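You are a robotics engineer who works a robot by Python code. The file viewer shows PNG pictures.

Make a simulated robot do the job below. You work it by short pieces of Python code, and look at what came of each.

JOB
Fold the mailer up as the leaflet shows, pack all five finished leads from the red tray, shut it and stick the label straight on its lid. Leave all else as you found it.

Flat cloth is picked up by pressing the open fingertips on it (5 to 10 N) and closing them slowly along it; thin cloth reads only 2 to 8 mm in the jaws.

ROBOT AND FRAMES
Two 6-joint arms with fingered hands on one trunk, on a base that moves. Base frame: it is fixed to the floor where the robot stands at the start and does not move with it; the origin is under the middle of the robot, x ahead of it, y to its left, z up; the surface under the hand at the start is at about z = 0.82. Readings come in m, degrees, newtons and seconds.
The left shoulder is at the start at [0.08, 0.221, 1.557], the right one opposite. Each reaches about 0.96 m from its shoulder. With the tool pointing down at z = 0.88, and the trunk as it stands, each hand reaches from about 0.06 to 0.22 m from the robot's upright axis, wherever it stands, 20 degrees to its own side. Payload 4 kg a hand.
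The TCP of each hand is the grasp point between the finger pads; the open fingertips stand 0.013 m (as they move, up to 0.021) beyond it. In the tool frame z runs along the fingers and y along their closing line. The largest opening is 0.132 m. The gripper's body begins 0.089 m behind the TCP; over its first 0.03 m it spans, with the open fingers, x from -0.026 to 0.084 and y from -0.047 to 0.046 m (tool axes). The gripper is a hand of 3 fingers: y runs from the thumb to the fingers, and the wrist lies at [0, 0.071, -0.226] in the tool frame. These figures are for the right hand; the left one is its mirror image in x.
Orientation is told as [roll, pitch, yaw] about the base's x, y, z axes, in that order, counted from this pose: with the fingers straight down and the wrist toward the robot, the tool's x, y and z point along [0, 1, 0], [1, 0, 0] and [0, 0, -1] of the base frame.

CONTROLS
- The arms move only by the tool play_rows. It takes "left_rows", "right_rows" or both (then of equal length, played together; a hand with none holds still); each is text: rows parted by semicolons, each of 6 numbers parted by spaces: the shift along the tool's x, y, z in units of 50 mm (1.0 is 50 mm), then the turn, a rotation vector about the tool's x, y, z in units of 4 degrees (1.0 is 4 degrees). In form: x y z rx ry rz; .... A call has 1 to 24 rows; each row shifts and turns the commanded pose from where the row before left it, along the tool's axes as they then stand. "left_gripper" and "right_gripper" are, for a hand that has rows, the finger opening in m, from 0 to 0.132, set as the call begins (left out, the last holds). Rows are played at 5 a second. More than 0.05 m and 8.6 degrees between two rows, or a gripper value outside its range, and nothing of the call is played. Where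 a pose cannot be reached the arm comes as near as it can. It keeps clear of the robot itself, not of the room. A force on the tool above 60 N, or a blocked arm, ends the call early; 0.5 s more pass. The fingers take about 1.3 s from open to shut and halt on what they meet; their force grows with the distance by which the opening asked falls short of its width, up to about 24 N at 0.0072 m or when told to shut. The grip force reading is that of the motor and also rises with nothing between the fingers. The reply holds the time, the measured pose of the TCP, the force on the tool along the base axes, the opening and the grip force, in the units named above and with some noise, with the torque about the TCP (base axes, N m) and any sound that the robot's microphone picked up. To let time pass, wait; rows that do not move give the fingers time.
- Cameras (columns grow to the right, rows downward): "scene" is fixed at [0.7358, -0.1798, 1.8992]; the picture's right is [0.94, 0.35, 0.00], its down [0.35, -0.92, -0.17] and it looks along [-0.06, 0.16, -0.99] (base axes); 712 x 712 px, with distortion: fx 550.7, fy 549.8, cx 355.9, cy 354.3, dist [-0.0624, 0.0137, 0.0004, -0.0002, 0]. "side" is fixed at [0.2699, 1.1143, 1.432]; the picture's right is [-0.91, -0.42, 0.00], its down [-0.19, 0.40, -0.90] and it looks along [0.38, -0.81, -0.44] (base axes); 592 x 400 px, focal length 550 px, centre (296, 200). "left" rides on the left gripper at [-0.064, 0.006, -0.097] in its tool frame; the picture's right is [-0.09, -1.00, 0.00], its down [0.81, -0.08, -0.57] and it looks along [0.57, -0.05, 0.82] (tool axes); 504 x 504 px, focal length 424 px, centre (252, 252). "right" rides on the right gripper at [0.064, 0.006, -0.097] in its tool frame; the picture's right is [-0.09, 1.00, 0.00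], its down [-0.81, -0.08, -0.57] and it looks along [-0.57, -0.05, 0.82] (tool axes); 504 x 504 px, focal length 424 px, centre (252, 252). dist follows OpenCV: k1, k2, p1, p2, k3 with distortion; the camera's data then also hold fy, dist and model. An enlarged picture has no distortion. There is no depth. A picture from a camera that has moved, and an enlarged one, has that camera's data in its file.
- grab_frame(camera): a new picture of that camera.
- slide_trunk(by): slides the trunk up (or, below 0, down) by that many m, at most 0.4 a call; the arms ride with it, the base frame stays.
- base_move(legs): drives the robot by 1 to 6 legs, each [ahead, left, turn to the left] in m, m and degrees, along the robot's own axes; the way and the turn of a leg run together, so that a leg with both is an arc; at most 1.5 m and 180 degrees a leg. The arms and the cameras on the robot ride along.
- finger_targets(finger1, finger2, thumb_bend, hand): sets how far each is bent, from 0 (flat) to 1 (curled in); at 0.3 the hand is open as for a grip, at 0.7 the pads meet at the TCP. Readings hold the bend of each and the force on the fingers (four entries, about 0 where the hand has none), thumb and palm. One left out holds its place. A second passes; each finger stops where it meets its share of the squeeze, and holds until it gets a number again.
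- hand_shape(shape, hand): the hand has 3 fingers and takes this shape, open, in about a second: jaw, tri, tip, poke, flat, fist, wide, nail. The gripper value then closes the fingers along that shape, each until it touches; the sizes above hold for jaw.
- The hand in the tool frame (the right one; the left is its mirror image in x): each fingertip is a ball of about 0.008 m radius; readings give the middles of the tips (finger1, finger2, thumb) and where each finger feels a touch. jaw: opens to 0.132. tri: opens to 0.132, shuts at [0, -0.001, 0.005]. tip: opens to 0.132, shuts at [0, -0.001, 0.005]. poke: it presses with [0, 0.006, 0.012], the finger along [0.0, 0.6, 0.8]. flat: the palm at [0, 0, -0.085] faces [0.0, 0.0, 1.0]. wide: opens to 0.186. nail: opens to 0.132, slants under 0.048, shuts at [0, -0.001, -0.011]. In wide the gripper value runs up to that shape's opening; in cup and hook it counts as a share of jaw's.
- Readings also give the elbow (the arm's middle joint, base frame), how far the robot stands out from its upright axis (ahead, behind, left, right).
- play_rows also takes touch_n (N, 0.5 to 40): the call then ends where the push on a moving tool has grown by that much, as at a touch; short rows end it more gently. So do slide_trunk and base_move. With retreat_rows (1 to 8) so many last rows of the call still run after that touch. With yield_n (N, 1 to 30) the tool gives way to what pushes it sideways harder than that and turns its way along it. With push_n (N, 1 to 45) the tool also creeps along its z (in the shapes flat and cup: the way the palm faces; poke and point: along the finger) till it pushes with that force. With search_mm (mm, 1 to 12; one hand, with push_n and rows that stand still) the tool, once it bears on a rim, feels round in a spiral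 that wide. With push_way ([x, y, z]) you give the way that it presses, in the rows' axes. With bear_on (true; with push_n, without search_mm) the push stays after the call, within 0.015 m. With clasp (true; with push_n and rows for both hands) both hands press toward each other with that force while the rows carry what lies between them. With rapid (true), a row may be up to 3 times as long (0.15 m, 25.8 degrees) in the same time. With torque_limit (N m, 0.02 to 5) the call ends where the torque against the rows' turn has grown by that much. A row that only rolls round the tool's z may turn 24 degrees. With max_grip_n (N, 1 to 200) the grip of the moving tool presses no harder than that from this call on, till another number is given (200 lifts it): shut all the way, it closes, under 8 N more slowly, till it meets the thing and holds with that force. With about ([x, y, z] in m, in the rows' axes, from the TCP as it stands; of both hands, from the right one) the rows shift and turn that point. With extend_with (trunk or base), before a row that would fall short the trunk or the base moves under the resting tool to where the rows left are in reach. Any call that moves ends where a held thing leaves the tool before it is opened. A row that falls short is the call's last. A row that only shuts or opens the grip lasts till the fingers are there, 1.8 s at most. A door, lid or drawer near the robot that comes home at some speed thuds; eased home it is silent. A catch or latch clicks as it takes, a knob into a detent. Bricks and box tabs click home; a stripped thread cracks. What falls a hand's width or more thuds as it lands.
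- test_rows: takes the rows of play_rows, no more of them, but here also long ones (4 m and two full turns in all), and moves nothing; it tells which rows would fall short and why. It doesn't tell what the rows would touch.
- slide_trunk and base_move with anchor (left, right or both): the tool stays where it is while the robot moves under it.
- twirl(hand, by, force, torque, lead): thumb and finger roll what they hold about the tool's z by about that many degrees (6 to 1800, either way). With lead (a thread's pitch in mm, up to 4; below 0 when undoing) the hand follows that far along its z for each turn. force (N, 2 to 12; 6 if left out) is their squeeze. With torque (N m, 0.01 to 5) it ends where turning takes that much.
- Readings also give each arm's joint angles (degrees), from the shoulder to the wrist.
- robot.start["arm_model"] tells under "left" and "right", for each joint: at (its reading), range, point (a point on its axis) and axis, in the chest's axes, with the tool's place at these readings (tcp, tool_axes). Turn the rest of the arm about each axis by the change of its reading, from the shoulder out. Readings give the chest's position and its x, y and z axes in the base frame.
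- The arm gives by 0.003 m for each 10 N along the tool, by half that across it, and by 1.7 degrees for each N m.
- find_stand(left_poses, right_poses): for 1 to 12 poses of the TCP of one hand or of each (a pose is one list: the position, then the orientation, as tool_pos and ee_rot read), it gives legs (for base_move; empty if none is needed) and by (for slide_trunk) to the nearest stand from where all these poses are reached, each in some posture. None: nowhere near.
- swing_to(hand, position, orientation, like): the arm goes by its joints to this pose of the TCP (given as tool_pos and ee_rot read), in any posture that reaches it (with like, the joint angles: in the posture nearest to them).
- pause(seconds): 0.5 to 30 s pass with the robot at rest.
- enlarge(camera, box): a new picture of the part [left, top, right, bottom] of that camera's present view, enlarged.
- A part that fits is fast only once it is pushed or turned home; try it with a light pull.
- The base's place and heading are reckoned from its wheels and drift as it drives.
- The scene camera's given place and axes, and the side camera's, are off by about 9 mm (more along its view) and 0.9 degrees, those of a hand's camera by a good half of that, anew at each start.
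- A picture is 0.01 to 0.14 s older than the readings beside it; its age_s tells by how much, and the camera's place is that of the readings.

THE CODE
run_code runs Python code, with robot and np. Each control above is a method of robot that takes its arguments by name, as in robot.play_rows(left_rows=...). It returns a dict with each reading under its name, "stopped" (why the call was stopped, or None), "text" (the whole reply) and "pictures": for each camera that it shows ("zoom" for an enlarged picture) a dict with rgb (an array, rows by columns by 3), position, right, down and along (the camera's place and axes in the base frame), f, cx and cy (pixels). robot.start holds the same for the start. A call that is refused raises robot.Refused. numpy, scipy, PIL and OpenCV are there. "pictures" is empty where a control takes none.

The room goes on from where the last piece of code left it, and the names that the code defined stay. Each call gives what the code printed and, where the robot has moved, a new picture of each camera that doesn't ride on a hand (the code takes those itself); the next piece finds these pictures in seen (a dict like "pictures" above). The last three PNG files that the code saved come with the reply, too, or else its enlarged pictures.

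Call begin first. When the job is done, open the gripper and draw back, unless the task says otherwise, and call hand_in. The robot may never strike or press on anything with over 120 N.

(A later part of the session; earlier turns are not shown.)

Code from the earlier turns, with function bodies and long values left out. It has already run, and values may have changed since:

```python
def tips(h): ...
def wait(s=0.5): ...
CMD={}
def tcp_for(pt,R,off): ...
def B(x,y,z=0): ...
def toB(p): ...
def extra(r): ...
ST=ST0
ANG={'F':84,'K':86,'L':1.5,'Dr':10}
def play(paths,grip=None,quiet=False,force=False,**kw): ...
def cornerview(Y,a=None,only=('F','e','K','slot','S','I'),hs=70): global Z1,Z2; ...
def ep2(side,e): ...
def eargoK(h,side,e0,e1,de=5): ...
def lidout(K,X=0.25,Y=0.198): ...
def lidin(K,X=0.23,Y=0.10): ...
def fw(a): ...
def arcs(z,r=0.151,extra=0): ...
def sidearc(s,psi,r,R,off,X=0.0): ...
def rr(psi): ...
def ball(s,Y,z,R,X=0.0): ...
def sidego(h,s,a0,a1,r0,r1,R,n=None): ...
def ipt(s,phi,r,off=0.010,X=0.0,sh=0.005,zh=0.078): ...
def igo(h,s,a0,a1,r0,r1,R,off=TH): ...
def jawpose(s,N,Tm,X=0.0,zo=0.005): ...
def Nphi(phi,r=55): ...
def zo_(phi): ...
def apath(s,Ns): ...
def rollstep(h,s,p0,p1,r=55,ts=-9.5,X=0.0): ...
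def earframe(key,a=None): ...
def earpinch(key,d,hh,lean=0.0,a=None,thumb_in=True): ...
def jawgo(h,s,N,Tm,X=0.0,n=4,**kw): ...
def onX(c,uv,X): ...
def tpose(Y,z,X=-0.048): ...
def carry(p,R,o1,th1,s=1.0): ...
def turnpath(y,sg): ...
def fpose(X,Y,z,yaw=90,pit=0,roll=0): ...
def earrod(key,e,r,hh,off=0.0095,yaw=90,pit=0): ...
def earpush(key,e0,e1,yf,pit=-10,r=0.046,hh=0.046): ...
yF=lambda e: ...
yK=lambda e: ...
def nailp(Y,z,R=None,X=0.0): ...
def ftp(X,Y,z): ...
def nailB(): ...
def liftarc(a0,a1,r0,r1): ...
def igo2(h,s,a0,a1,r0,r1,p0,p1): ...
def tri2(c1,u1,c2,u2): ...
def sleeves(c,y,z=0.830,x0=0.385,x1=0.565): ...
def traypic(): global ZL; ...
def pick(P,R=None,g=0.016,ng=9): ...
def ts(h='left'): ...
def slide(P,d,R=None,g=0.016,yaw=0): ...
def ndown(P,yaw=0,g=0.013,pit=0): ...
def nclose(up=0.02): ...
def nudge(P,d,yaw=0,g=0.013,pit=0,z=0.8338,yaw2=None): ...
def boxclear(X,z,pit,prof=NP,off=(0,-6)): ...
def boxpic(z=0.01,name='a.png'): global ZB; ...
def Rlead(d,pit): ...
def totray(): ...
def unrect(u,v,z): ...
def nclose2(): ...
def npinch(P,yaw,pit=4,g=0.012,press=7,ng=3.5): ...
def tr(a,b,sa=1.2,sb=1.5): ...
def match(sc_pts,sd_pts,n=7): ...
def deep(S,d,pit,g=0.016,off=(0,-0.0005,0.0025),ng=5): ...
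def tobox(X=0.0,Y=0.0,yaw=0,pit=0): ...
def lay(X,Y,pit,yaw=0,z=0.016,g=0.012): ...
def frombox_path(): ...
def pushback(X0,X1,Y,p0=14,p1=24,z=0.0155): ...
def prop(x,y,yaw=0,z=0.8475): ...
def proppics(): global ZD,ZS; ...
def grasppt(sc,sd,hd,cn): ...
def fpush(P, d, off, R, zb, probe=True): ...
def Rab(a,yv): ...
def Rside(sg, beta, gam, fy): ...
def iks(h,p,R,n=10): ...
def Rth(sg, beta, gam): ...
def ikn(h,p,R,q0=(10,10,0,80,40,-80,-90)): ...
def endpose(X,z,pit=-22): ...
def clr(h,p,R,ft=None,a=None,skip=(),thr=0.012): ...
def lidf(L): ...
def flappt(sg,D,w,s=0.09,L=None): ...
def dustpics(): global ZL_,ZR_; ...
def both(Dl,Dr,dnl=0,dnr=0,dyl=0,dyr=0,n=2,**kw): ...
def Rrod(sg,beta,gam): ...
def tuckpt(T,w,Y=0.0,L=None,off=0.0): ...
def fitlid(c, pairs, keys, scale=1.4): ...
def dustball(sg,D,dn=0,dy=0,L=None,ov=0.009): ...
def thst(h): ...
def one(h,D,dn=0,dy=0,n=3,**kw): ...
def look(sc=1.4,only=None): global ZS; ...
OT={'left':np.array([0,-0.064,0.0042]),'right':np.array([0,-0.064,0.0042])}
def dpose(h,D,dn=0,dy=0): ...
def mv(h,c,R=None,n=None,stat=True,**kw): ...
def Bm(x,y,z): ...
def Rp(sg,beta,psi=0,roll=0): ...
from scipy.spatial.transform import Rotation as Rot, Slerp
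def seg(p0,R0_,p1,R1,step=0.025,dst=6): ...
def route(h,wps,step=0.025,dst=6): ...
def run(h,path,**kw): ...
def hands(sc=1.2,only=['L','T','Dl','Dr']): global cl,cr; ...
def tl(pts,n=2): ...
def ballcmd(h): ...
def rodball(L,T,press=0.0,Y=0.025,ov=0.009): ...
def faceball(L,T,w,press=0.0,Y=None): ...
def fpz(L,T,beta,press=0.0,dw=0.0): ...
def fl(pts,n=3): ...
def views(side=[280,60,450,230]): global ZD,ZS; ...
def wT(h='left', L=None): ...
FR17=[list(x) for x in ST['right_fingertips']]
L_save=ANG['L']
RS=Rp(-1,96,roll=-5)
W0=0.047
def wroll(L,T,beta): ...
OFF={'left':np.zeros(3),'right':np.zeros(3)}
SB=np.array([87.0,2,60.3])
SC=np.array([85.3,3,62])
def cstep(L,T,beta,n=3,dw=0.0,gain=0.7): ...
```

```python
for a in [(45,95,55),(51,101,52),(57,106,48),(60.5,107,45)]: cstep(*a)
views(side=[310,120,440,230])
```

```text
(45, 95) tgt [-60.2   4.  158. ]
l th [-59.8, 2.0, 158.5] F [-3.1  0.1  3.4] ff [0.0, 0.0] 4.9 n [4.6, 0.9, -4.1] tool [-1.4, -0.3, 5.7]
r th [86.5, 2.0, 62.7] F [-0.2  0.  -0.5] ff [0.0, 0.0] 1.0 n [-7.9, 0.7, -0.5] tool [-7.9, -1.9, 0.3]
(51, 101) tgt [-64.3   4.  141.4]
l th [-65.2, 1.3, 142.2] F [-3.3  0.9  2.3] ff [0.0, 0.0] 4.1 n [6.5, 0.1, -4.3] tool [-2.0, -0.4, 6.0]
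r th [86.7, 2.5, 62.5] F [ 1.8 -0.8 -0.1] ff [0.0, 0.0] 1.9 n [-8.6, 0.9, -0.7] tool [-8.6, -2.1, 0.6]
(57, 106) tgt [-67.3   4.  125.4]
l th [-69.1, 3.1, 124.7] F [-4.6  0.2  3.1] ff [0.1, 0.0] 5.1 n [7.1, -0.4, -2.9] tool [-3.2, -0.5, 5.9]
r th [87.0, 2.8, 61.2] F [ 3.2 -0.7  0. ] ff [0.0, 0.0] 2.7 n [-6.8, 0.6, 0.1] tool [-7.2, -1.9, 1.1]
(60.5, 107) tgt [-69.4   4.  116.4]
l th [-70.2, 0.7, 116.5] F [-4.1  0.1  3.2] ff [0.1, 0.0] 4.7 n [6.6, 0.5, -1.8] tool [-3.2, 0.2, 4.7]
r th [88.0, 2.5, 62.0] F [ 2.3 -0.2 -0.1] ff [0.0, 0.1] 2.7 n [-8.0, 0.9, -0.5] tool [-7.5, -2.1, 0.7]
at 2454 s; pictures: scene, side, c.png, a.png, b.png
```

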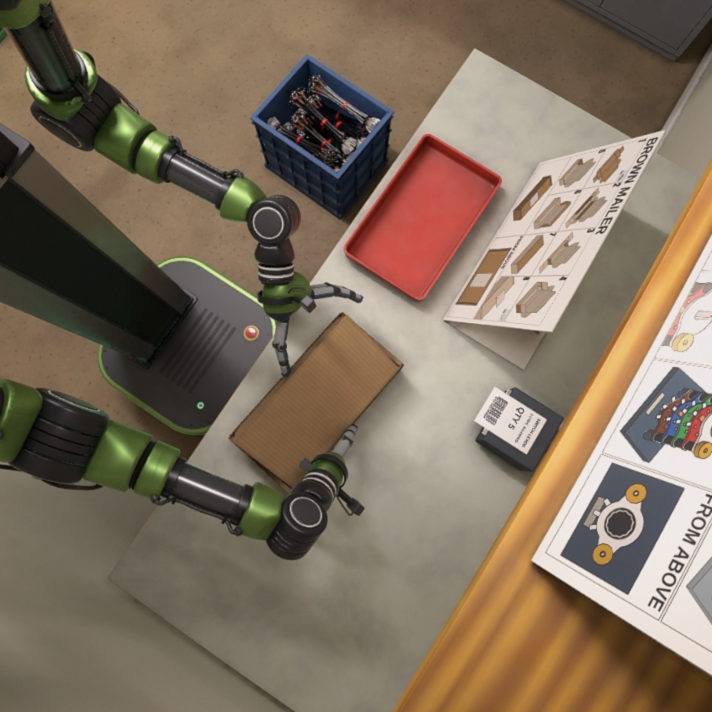

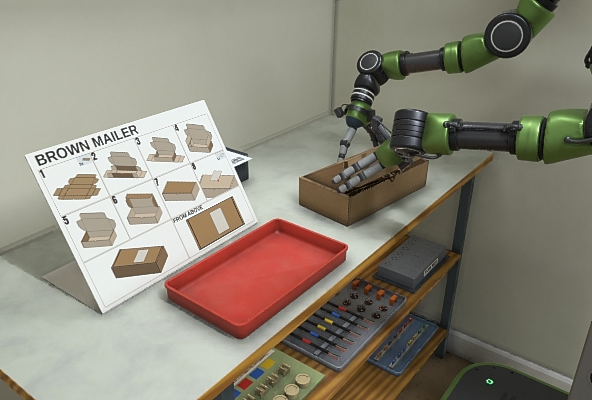

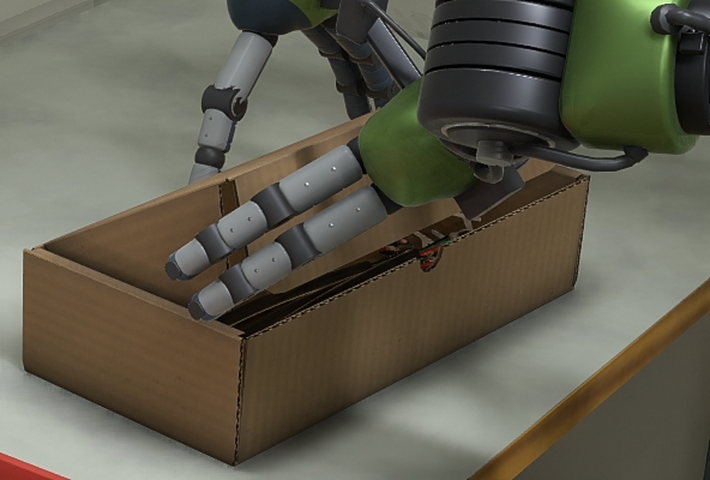

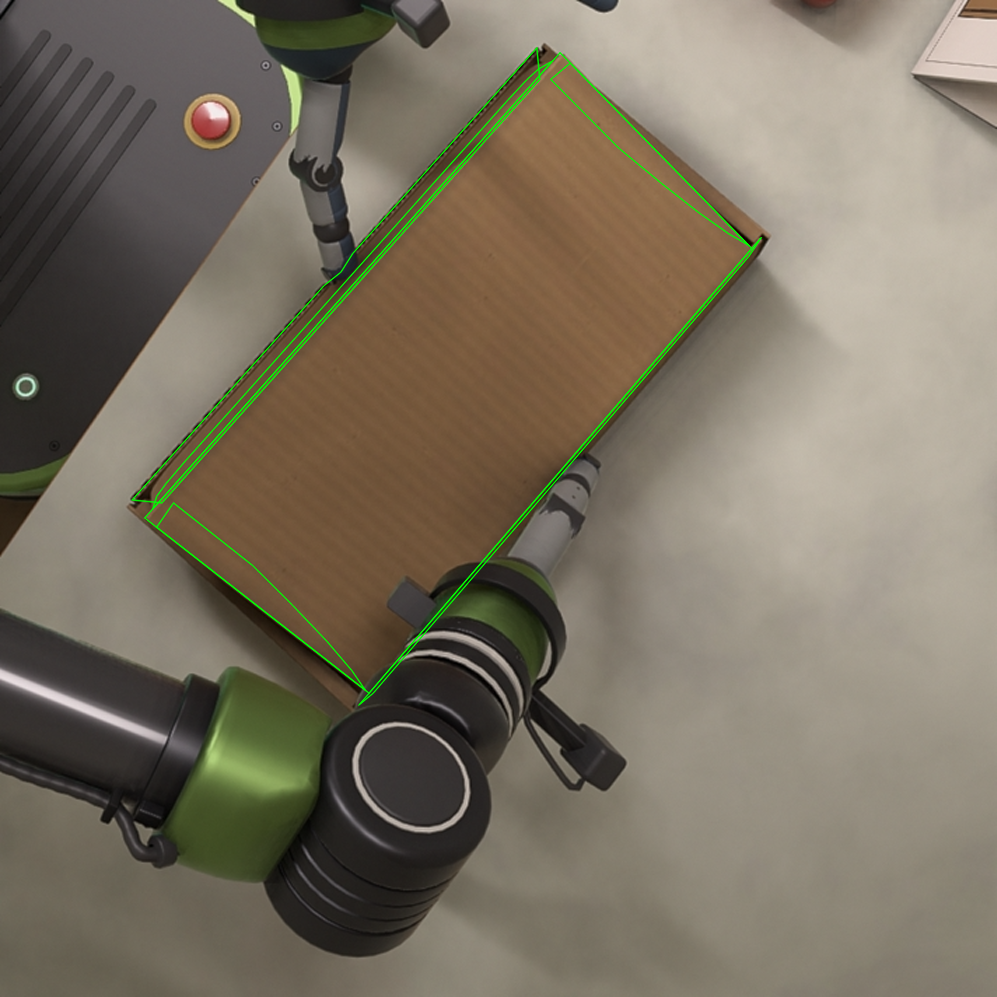

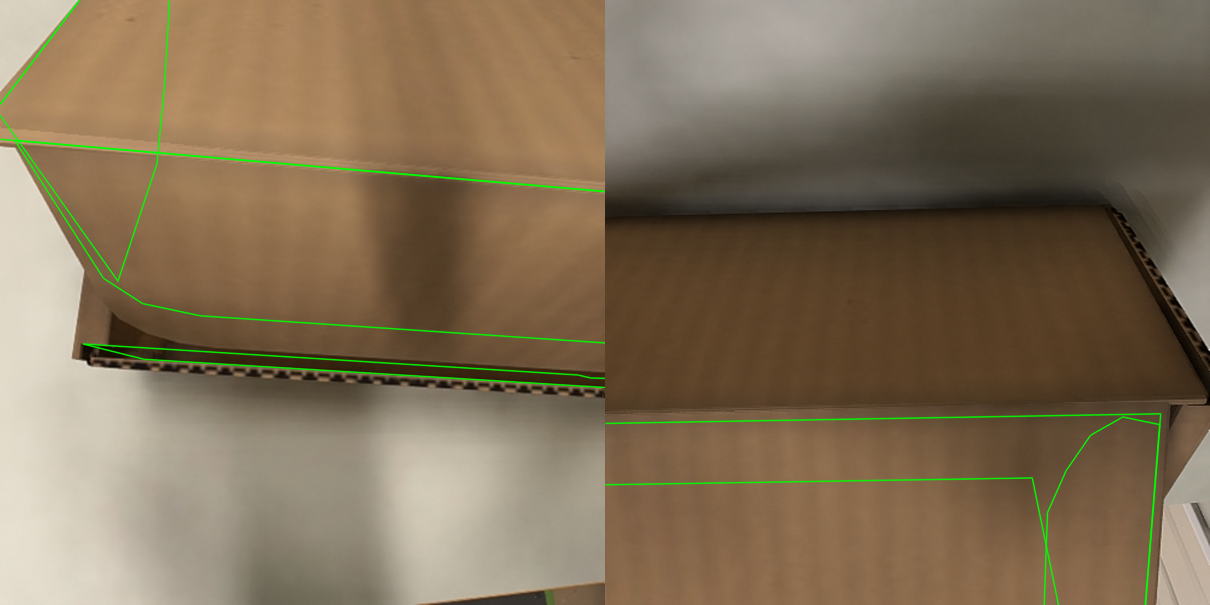

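```python
for a in [(64,107.5,45),(68,107,45),(71.5,106,45)]: cstep(*a)
views(side=[310,120,440,230])
```

```text
(64, 107.5) tgt [-71.2   4.  107.9]
l th [-70.7, 1.1, 105.5] F [-4.   0.4  2. ] ff [0.0, 0.1] 4.1 n [6.9, -0.1, -1.0] tool [-3.7, -0.8, 5.9]
r th [87.9, 2.6, 62.3] F [ 4.   0.3 -0.3] ff [0.0, 0.0] 3.2 n [-6.8, 0.8, 0.1] tool [-6.4, -1.9, 0.0]
(68, 107) tgt [-73.4   4.   98.1]
l th [-71.1, 2.4, 99.6] F [-3.9  0.5  2.5] ff [0.0, 0.0] 3.9 n [7.5, -0.8, -0.8] tool [-5.1, -0.8, 4.7]
r th [87.8, 1.8, 62.9] F [ 3.1 -0.  -0.9] ff [0.1, 0.1] 3.5 n [-7.1, 0.2, -0.1] tool [-6.7, -1.3, 0.3]
(71.5, 106) tgt [-75.1   4.   89.4]
l th [-74.1, 2.1, 88.2] F [-3.1  0.9  0.9] ff [0.1, 0.1] 3.1 n [6.5, -0.5, -0.7] tool [-4.2, -0.4, 5.1]
r th [87.2, 2.0, 62.9] F [ 4.  -0.1  0.1] ff [0.1, 0.0] 3.4 n [-7.2, -0.3, -0.2] tool [-7.2, -0.8, 0.8]
at 2459 s; pictures: scene, side, c.png, a.png, b.png
```

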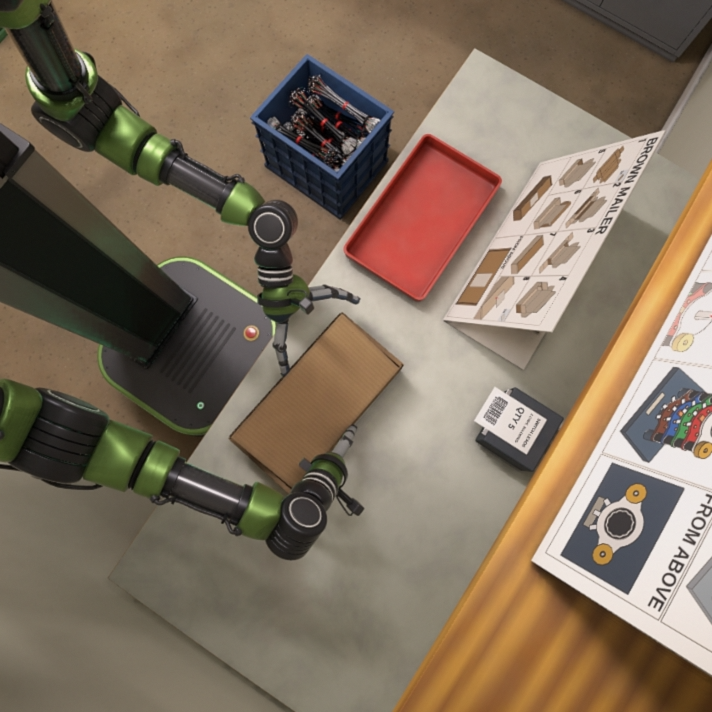

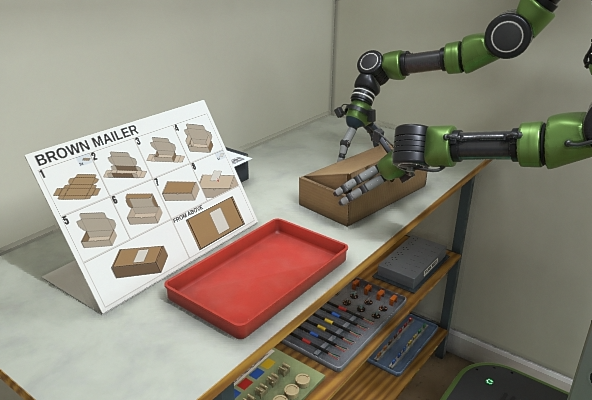

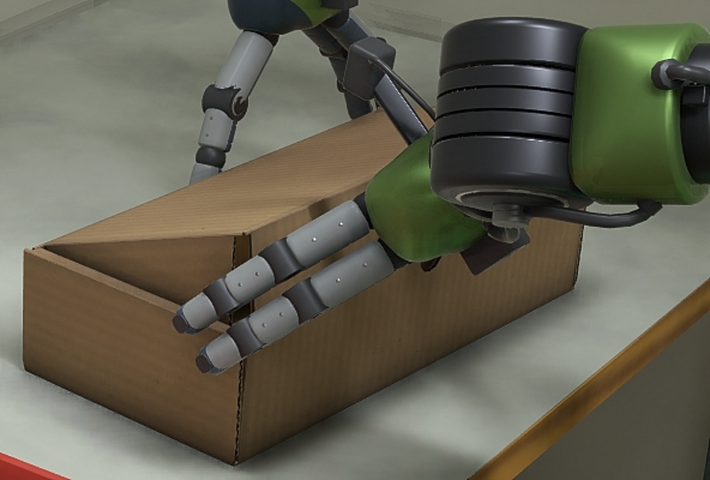

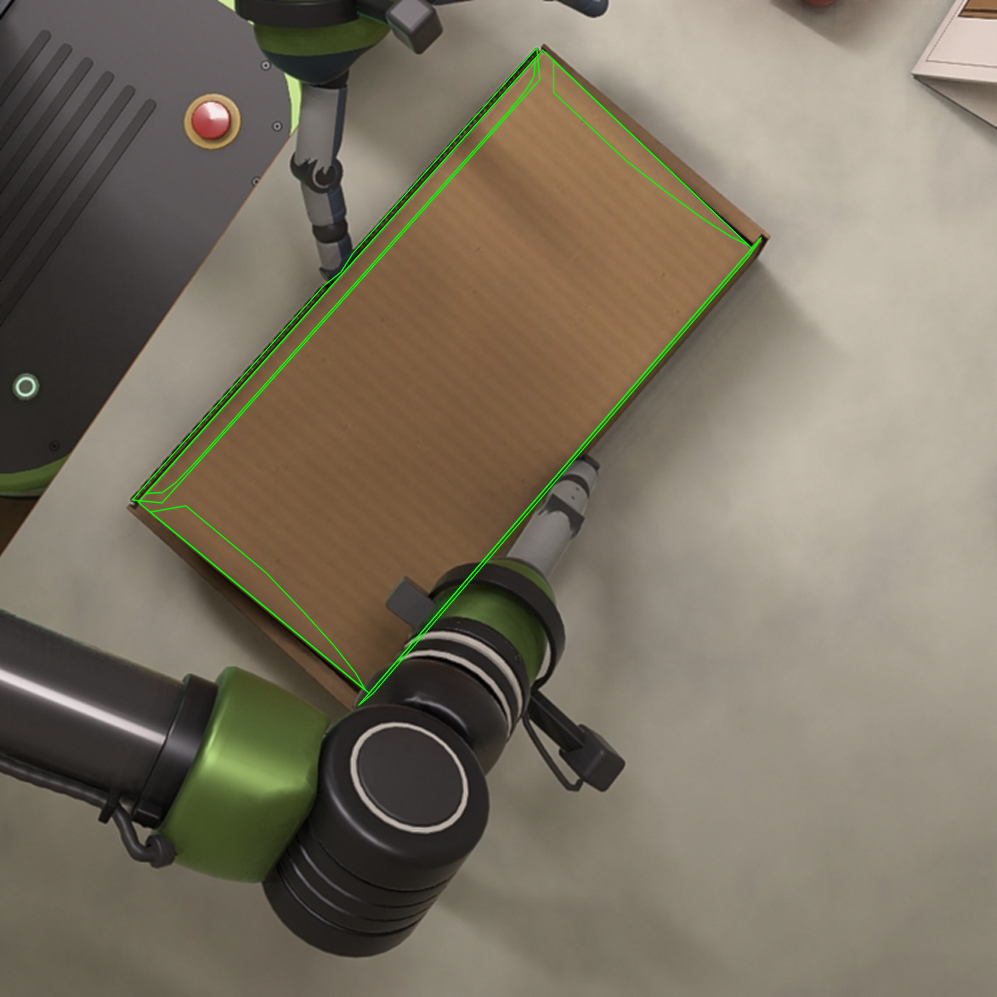

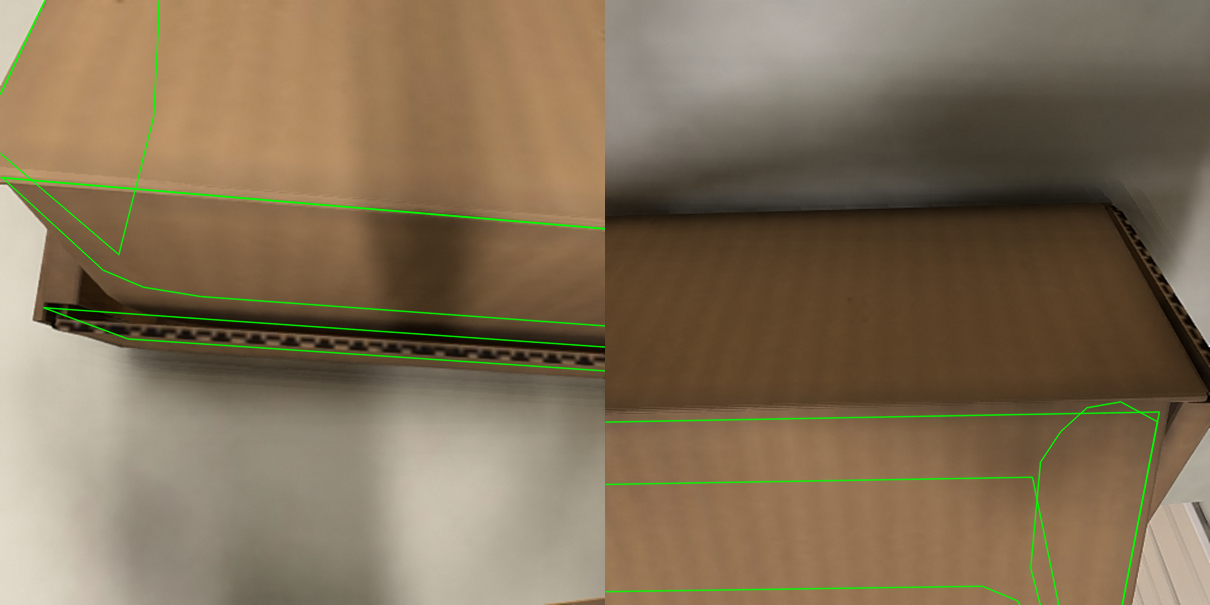

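```python
c=toB(ballcmd('left'))*1000; print(c, toB(ballcmd('right'))*1000)
def two(cl_,cr_,n=3):
    P={'left':[],'right':[]}
    for h,c1 in (('left',cl_),('right',cr_)):
        c0=ballcmd(h); R=CMD[h][1]
        P[h]=[(tcp_for(c0+(c1-c0)*(i+1)/n,R,OT[h]),R) for i in range(n)]
    r=play(P,quiet=True); e=extra(r)
    if e: print(e)
    wait(0.5); thst('left'); thst('right')
two(Bm(-77,4,86),Bm(85,3,62))
two(Bm(-84,4,86),Bm(86,3,62))
two(Bm(-96,4,92),Bm(87,3,62))
ANG['T']=100
views(side=[310,120,440,230])
```

```text
[-74.6824   4.      88.9112] [83.3974  3.     62.    ]
l th [-77.4, 2.1, 86.7] F [-3.6 -0.9  1.6] ff [0.0, 0.0] 3.1 n [7.9, -0.2, -0.6] tool [-4.6, -0.2, 4.5]
r th [87.1, 2.2, 63.3] F [ 2.4 -0.9  0.2] ff [0.1, 0.1] 2.8 n [-7.1, 0.2, -0.5] tool [-7.1, -1.3, 1.1]
l th [-83.7, 1.1, 85.7] F [-0.1 -0.1  0. ] ff [0.0, 0.0] 0.0 
r th [87.0, 2.0, 63.2] F [-0.2  0.5 -0.2] ff [0.0, 0.0] 0.1 
l th [-93.4, 1.2, 89.9] F [-1.1 -0.5  0.1] ff [0.1, 0.0] 0.0 
r th [87.6, 4.9, 61.3] F [0.1 0.  0.7] ff [0.1, 0.1] 0.0
at 2464 s; pictures: scene, side, c.png, a.png, b.png
```

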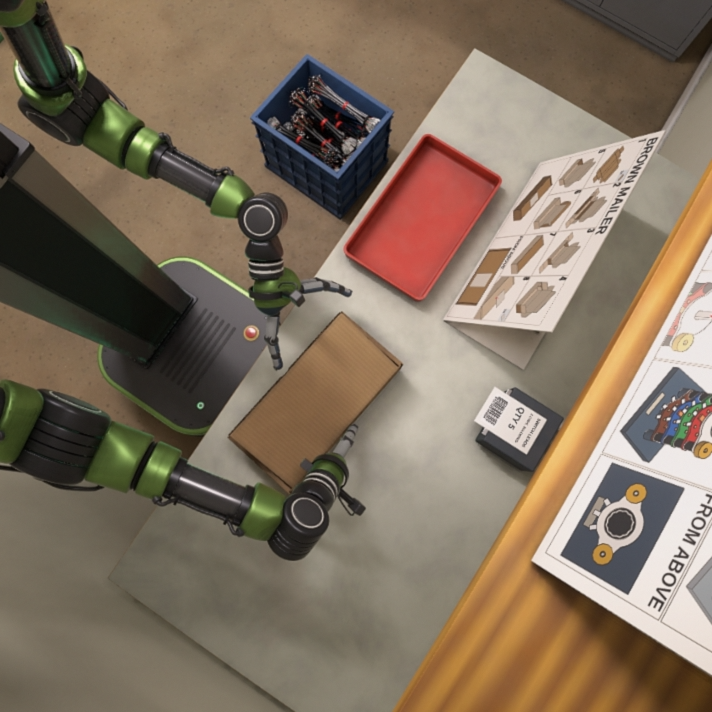

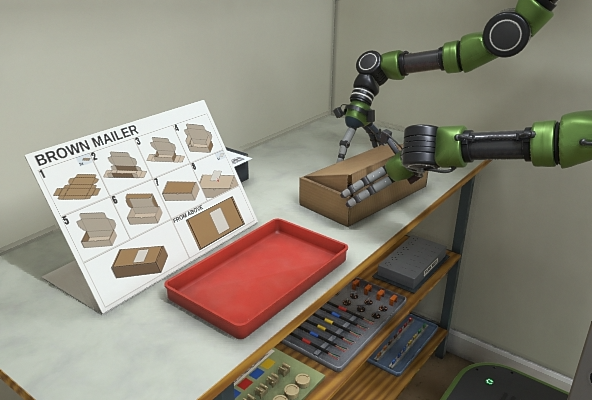

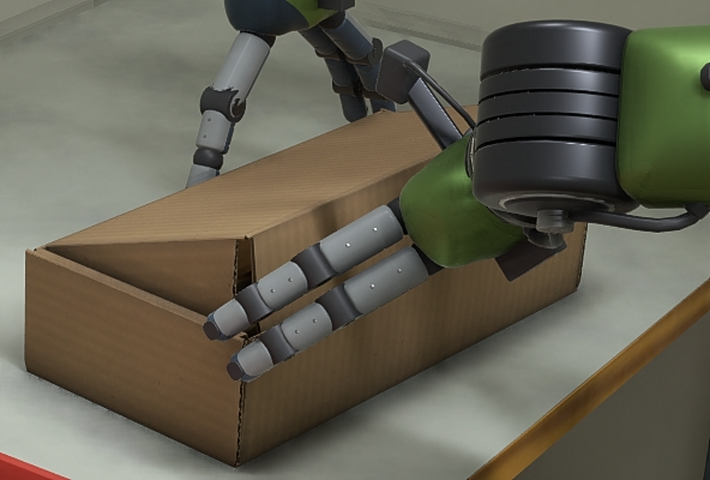

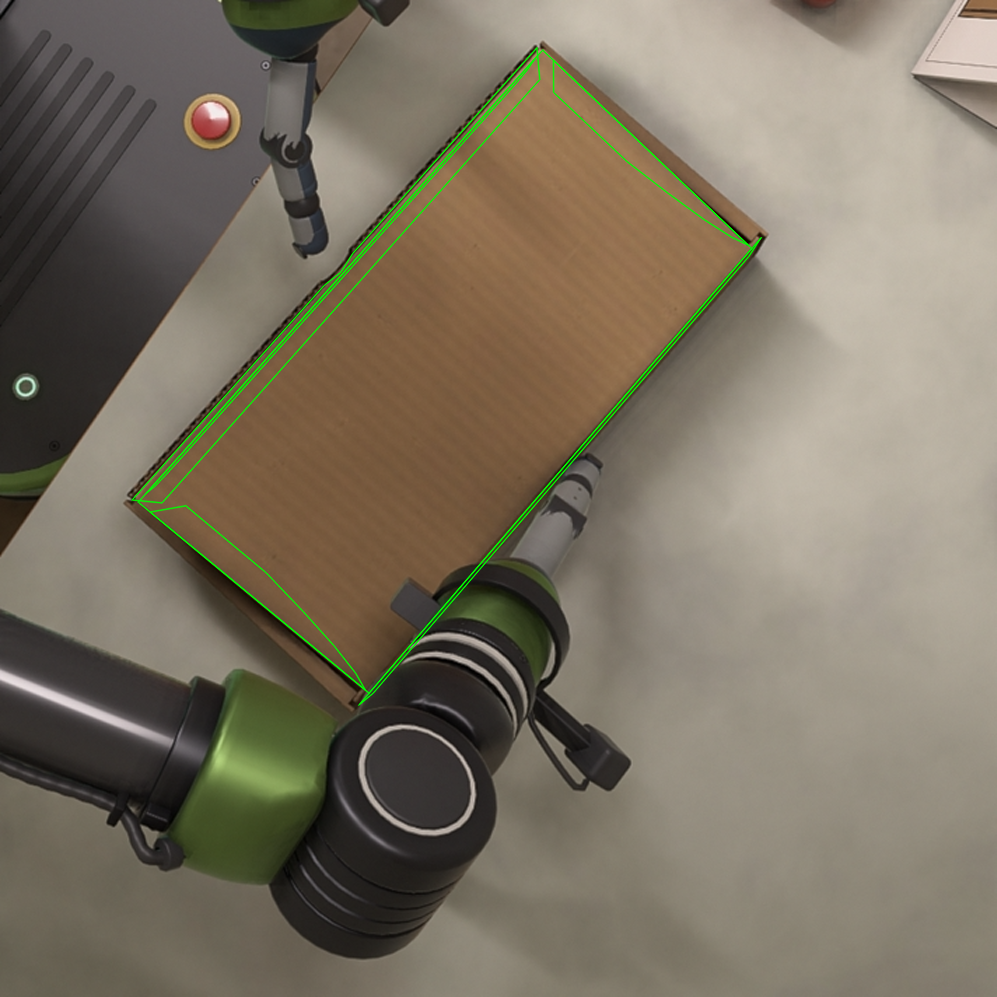

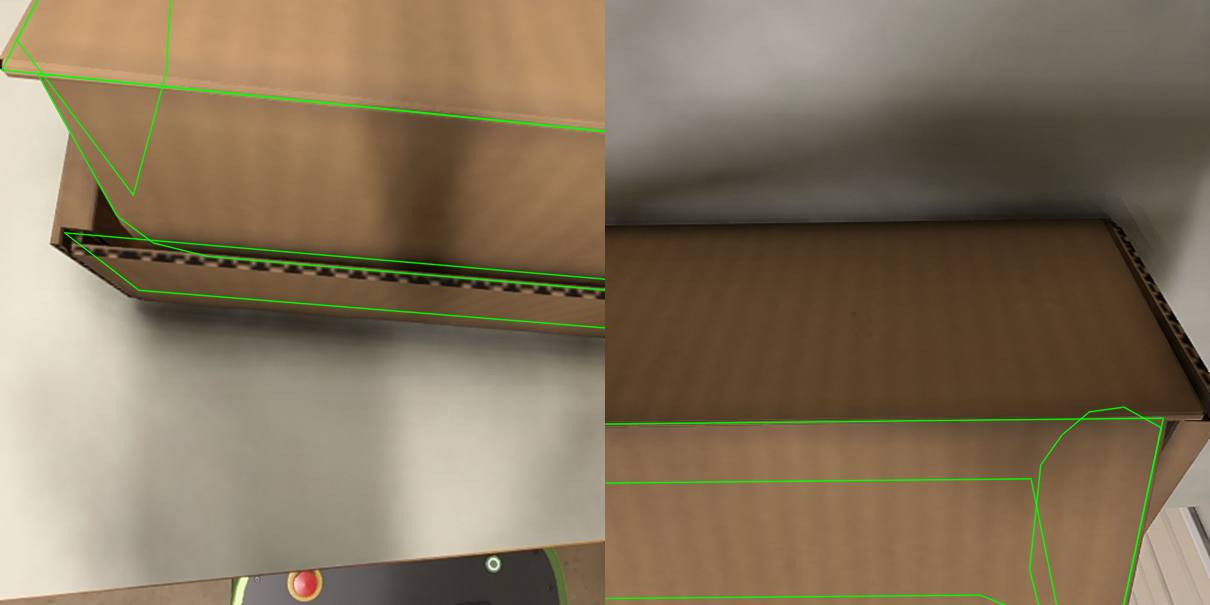

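```python
def lidball(L,s=0.133,press=0.0,Y=0.004):
    H,u,n=lidf(L); return B(*(H+s*u-(0.0095-press)*n+np.array([0,Y,0])))
mv('left',Bm(-96,4,150),Rp(1,55),stat=False)
mv('left',lidball(72,press=-0.015),Rp(1,72),stat=False)
for L_ in (72,75,78,81,84,86,88):
    mv('left',lidball(L_,press=0.001),n=2,stat=False); print(L_,(toB(lidball(L_))*1000).round(1),end=' '); thst('left')
    if ST['left_finger forces'][4]>10: break
ANG['L']=L_; ANG['T']=90
views(side=[310,120,440,230])
```

```text
72 [-46.    4.  126.7] l th [-45.1, 0.2, 128.8] F [1.3 0.  0.7] ff [0.0, 0.0] 1.6 n [-2.8, 0.9, -8.2] tool [5.2, -0.1, 5.0]
75 [-48.5   4.  120.2] l th [-47.9, -0.2, 121.3] F [0.6 0.1 2.7] ff [0.1, 0.1] 2.5 n [-2.0, 0.3, -7.1] tool [5.0, -2.1, 4.5]
78 [-50.7   4.  113.6] l th [-47.7, 1.3, 113.2] F [ 0.2 -0.7  2.1] ff [0.0, 0.1] 2.5 n [-3.3, 0.4, -7.0] tool [4.8, 0.3, 5.5]
81 [-52.5   4.  106.8] l th [-50.3, 0.1, 107.6] F [1.1 0.8 2.5] ff [0.1, 0.0] 2.3 n [-1.8, 0.2, -7.7] tool [4.1, -0.7, 6.2]
84 [-54.   4. 100.] l th [-52.4, 0.8, 98.8] F [ 1.6 -1.8  2.5] ff [0.1, 0.1] 2.0 n [-1.0, 1.1, -6.3] tool [2.6, 1.1, 6.1]
86 [-54.7   4.   95.4] l th [-53.2, 1.0, 95.6] F [ 0.1 -0.8  1.3] ff [0.1, 0.0] 1.3 n [-0.8, -0.3, -9.0] tool [3.2, -1.4, 6.7]
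88 [-55.4   4.   90.8] l th [-53.2, -0.1, 92.5] F [-0.9 -1.5  1.7] ff [0.0, 0.0] 1.6 n [-0.3, 0.6, -9.0] tool [2.7, -0.6, 6.9]
at 2479 s; pictures: scene, side, c.png, a.png, b.png
```

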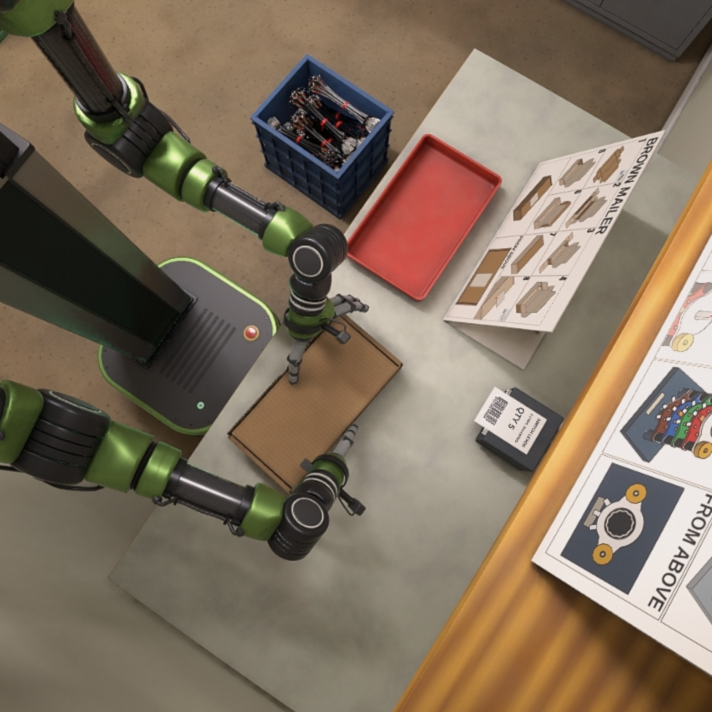

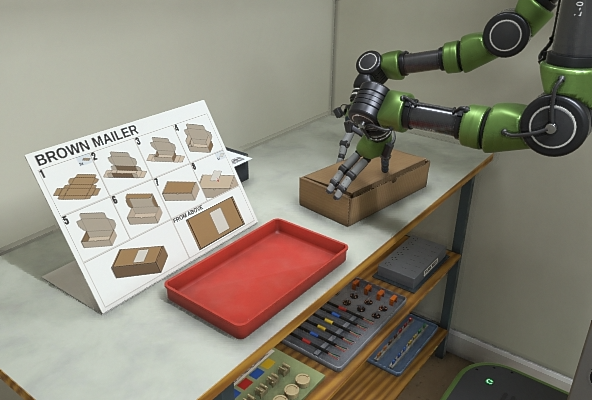

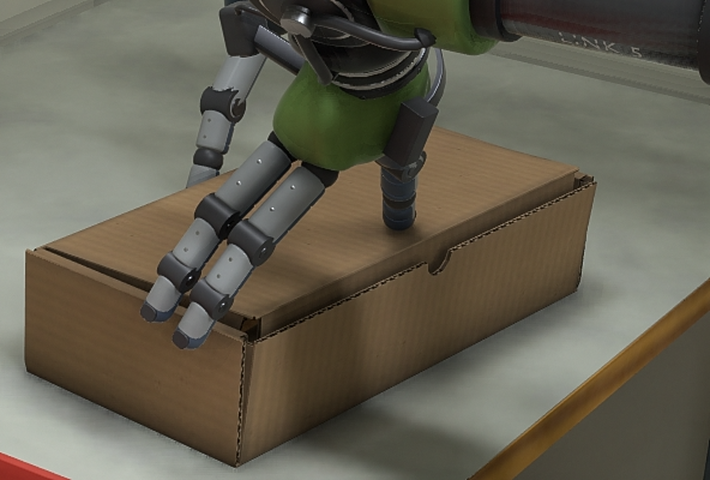

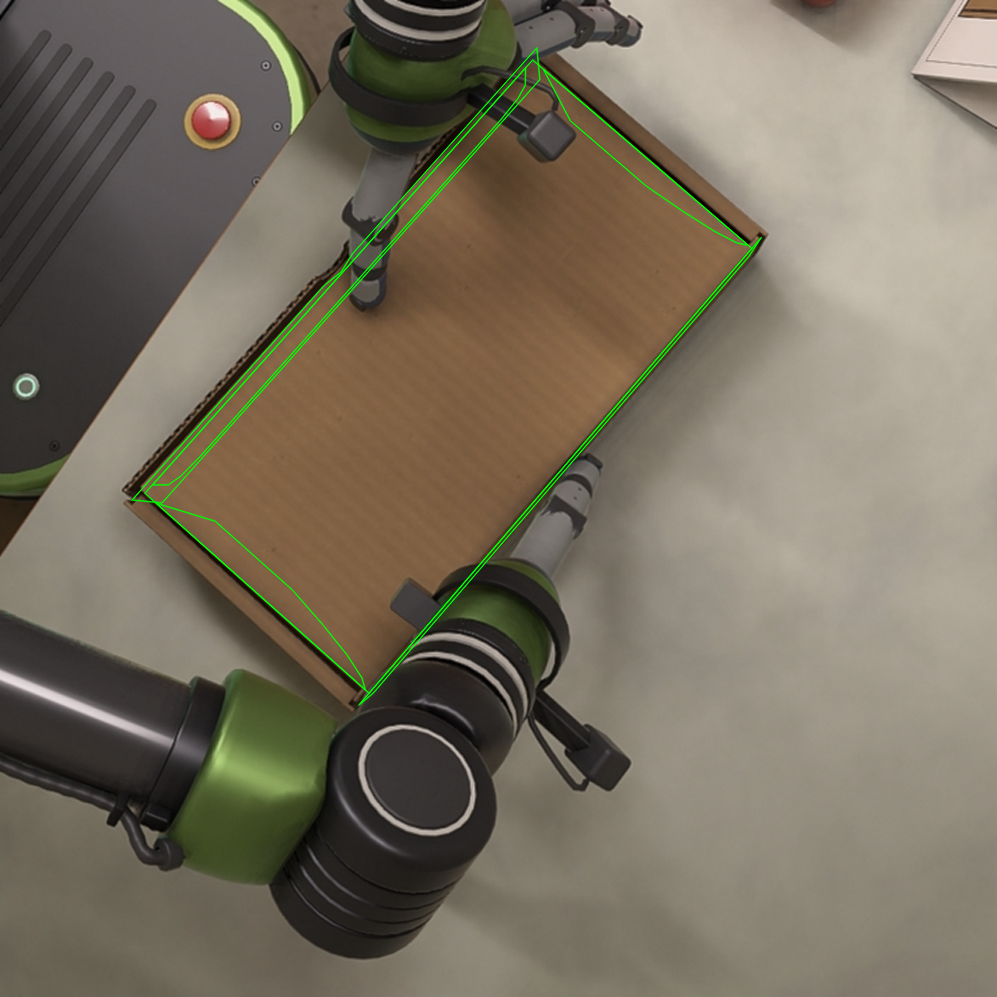

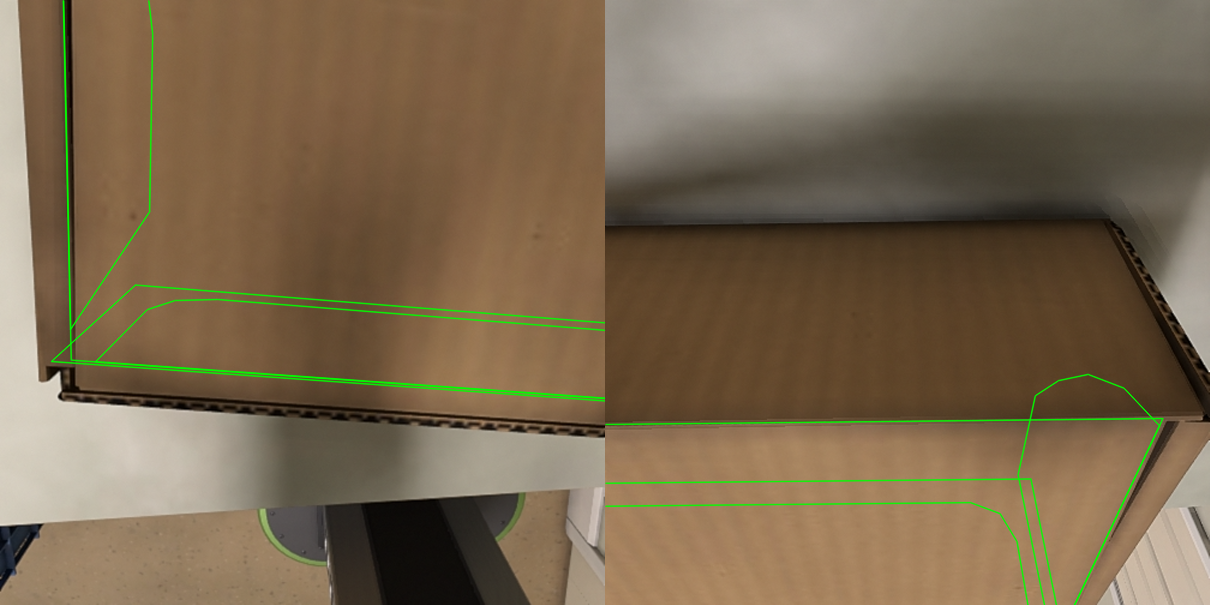

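```python
for L_ in (89.5,90.5,91.5,92.5,93.5):
    mv('left',lidball(L_,press=0.001),n=1,stat=False); print(L_,(toB(lidball(L_))*1000).round(1),end=' '); thst('left')
    if ST['left_finger forces'][4]>5: break
ANG['L']=90
views(side=[310,120,440,230])
```

```text
89.5 [-55.7   4.   87.3] l th [-54.1, 1.0, 88.7] F [ 0.5 -0.5  1.9] ff [0.0, 0.0] 1.5 n [-1.0, 1.1, -9.2] tool [3.4, -0.1, 6.8]
90.5 [-55.9   4.   85. ] l th [-54.1, 0.3, 84.5] F [ 0.8 -0.4  2. ] ff [0.0, 0.0] 1.4 n [-0.7, -0.8, -6.8] tool [2.9, -1.5, 6.2]
91.5 [-56.    4.   82.7] l th [-54.9, 0.3, 83.8] F [0.  0.2 1.8] ff [0.0, 0.0] 1.3 n [0.2, 0.7, -8.8] tool [2.3, -0.8, 6.9]
92.5 [-56.2   4.   80.4] l th [-54.2, 3.0, 80.8] F [-0.2 -1.4  1. ] ff [0.1, 0.1] 1.4 n [1.1, -1.3, -7.8] tool [1.9, -1.7, 6.2]
93.5 [-56.2   4.   78. ] l th [-53.5, 3.1, 79.0] F [-0.4 -0.8  3.5] ff [0.0, 0.0] 3.2 n [-0.3, -0.4, -8.2] tool [2.0, -0.5, 6.8]
at 2485 s; pictures: scene, side, c.png, a.png, b.png
```

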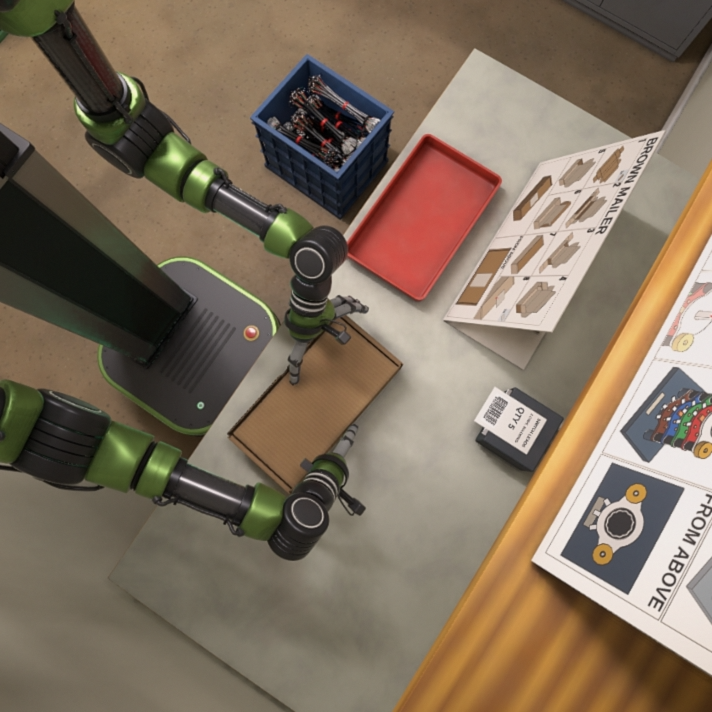

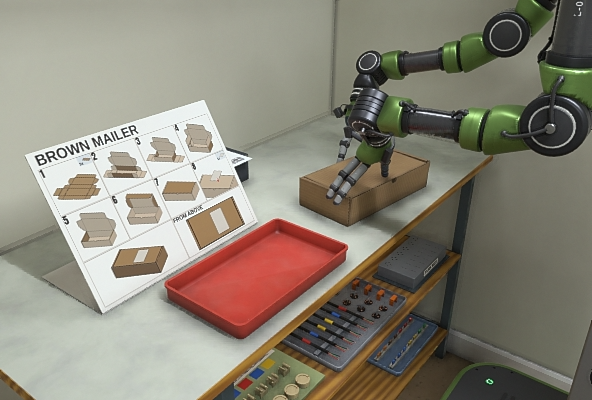

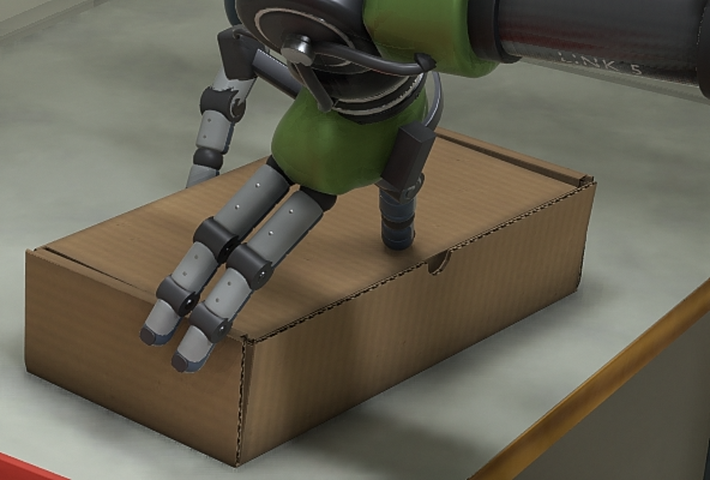

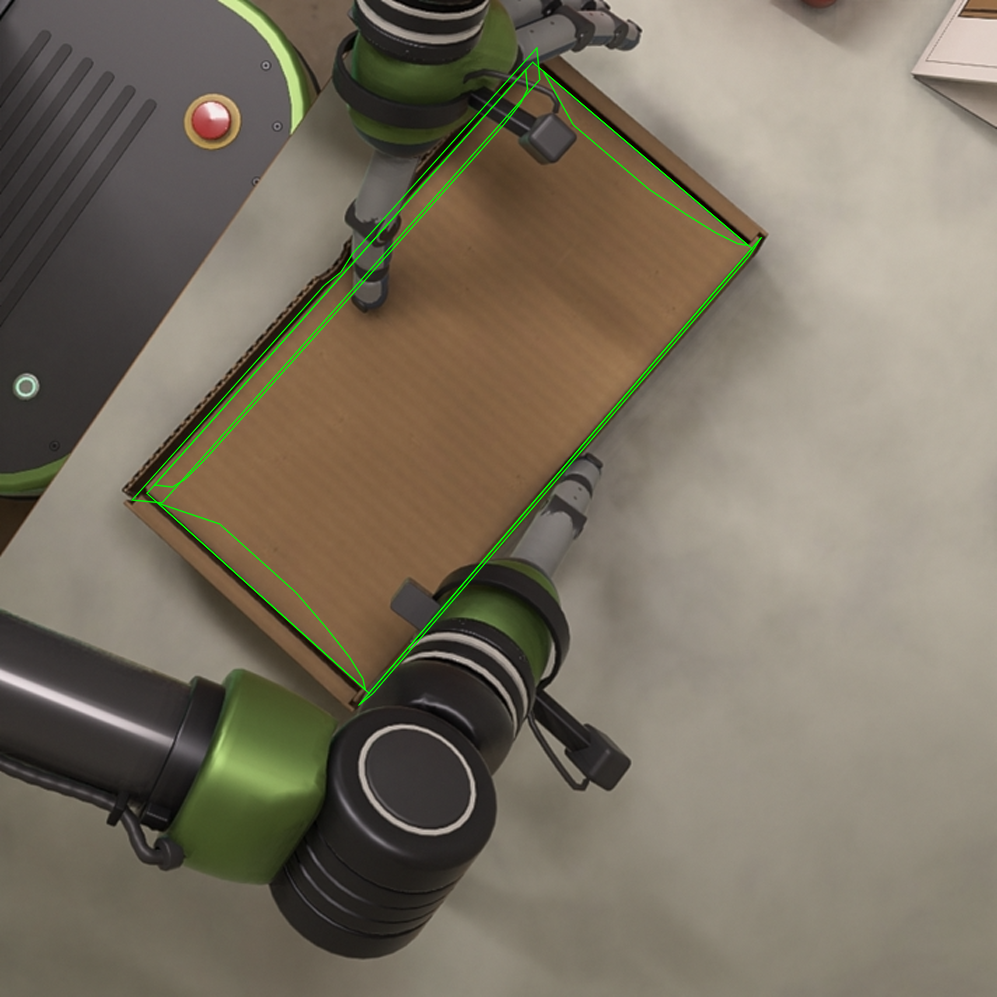

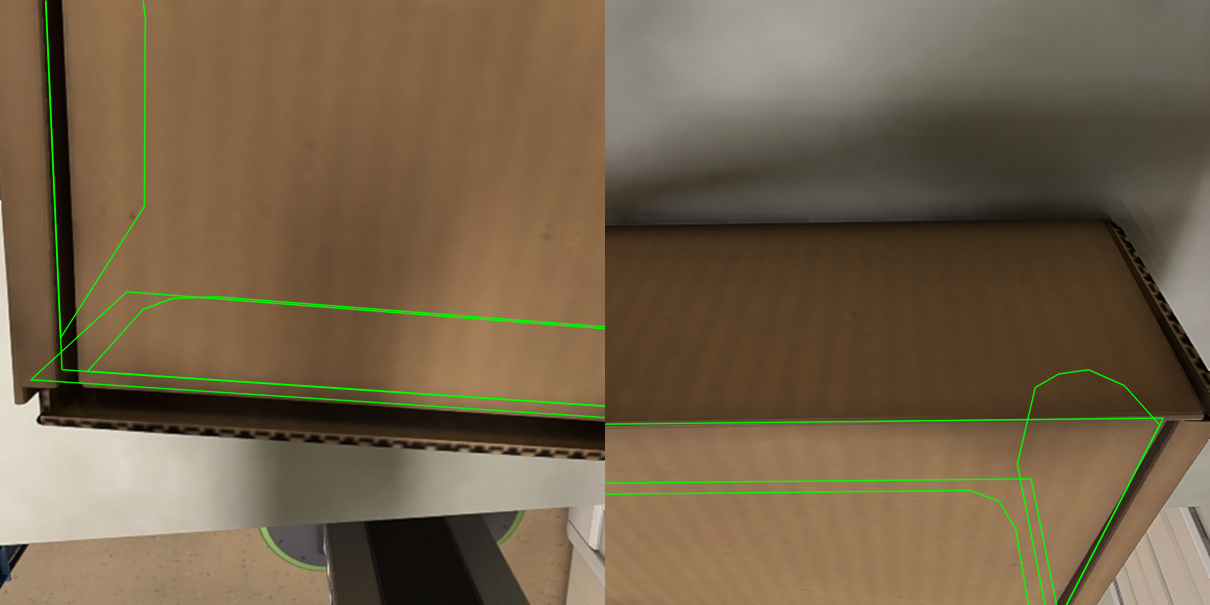

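```python
for z_ in (82,86,90,96,110):
    mv('left',Bm(-56,4,z_),n=1,stat=False); thst('left')
wait(3)
views(side=[310,120,440,230])
```

```text
l th [-53.4, 1.3, 83.3] F [-0.1 -0.1  0. ] ff [0.0, 0.0] 0.0 
l th [-53.7, 0.8, 86.8] F [-0.6  0.1 -0.1] ff [0.1, 0.0] 0.1 
l th [-53.6, 1.3, 90.1] F [0.6 0.5 0.6] ff [0.0, 0.1] 0.1 
l th [-53.0, 2.3, 95.5] F [-0.3  0.3  0.3] ff [0.0, 0.0] 0.0 
l th [-53.3, 1.3, 109.7] F [ 0.4 -0.1 -0.5] ff [0.1, 0.0] 0.0
at 2494 s; pictures: scene, side, c.png, a.png, b.png
```

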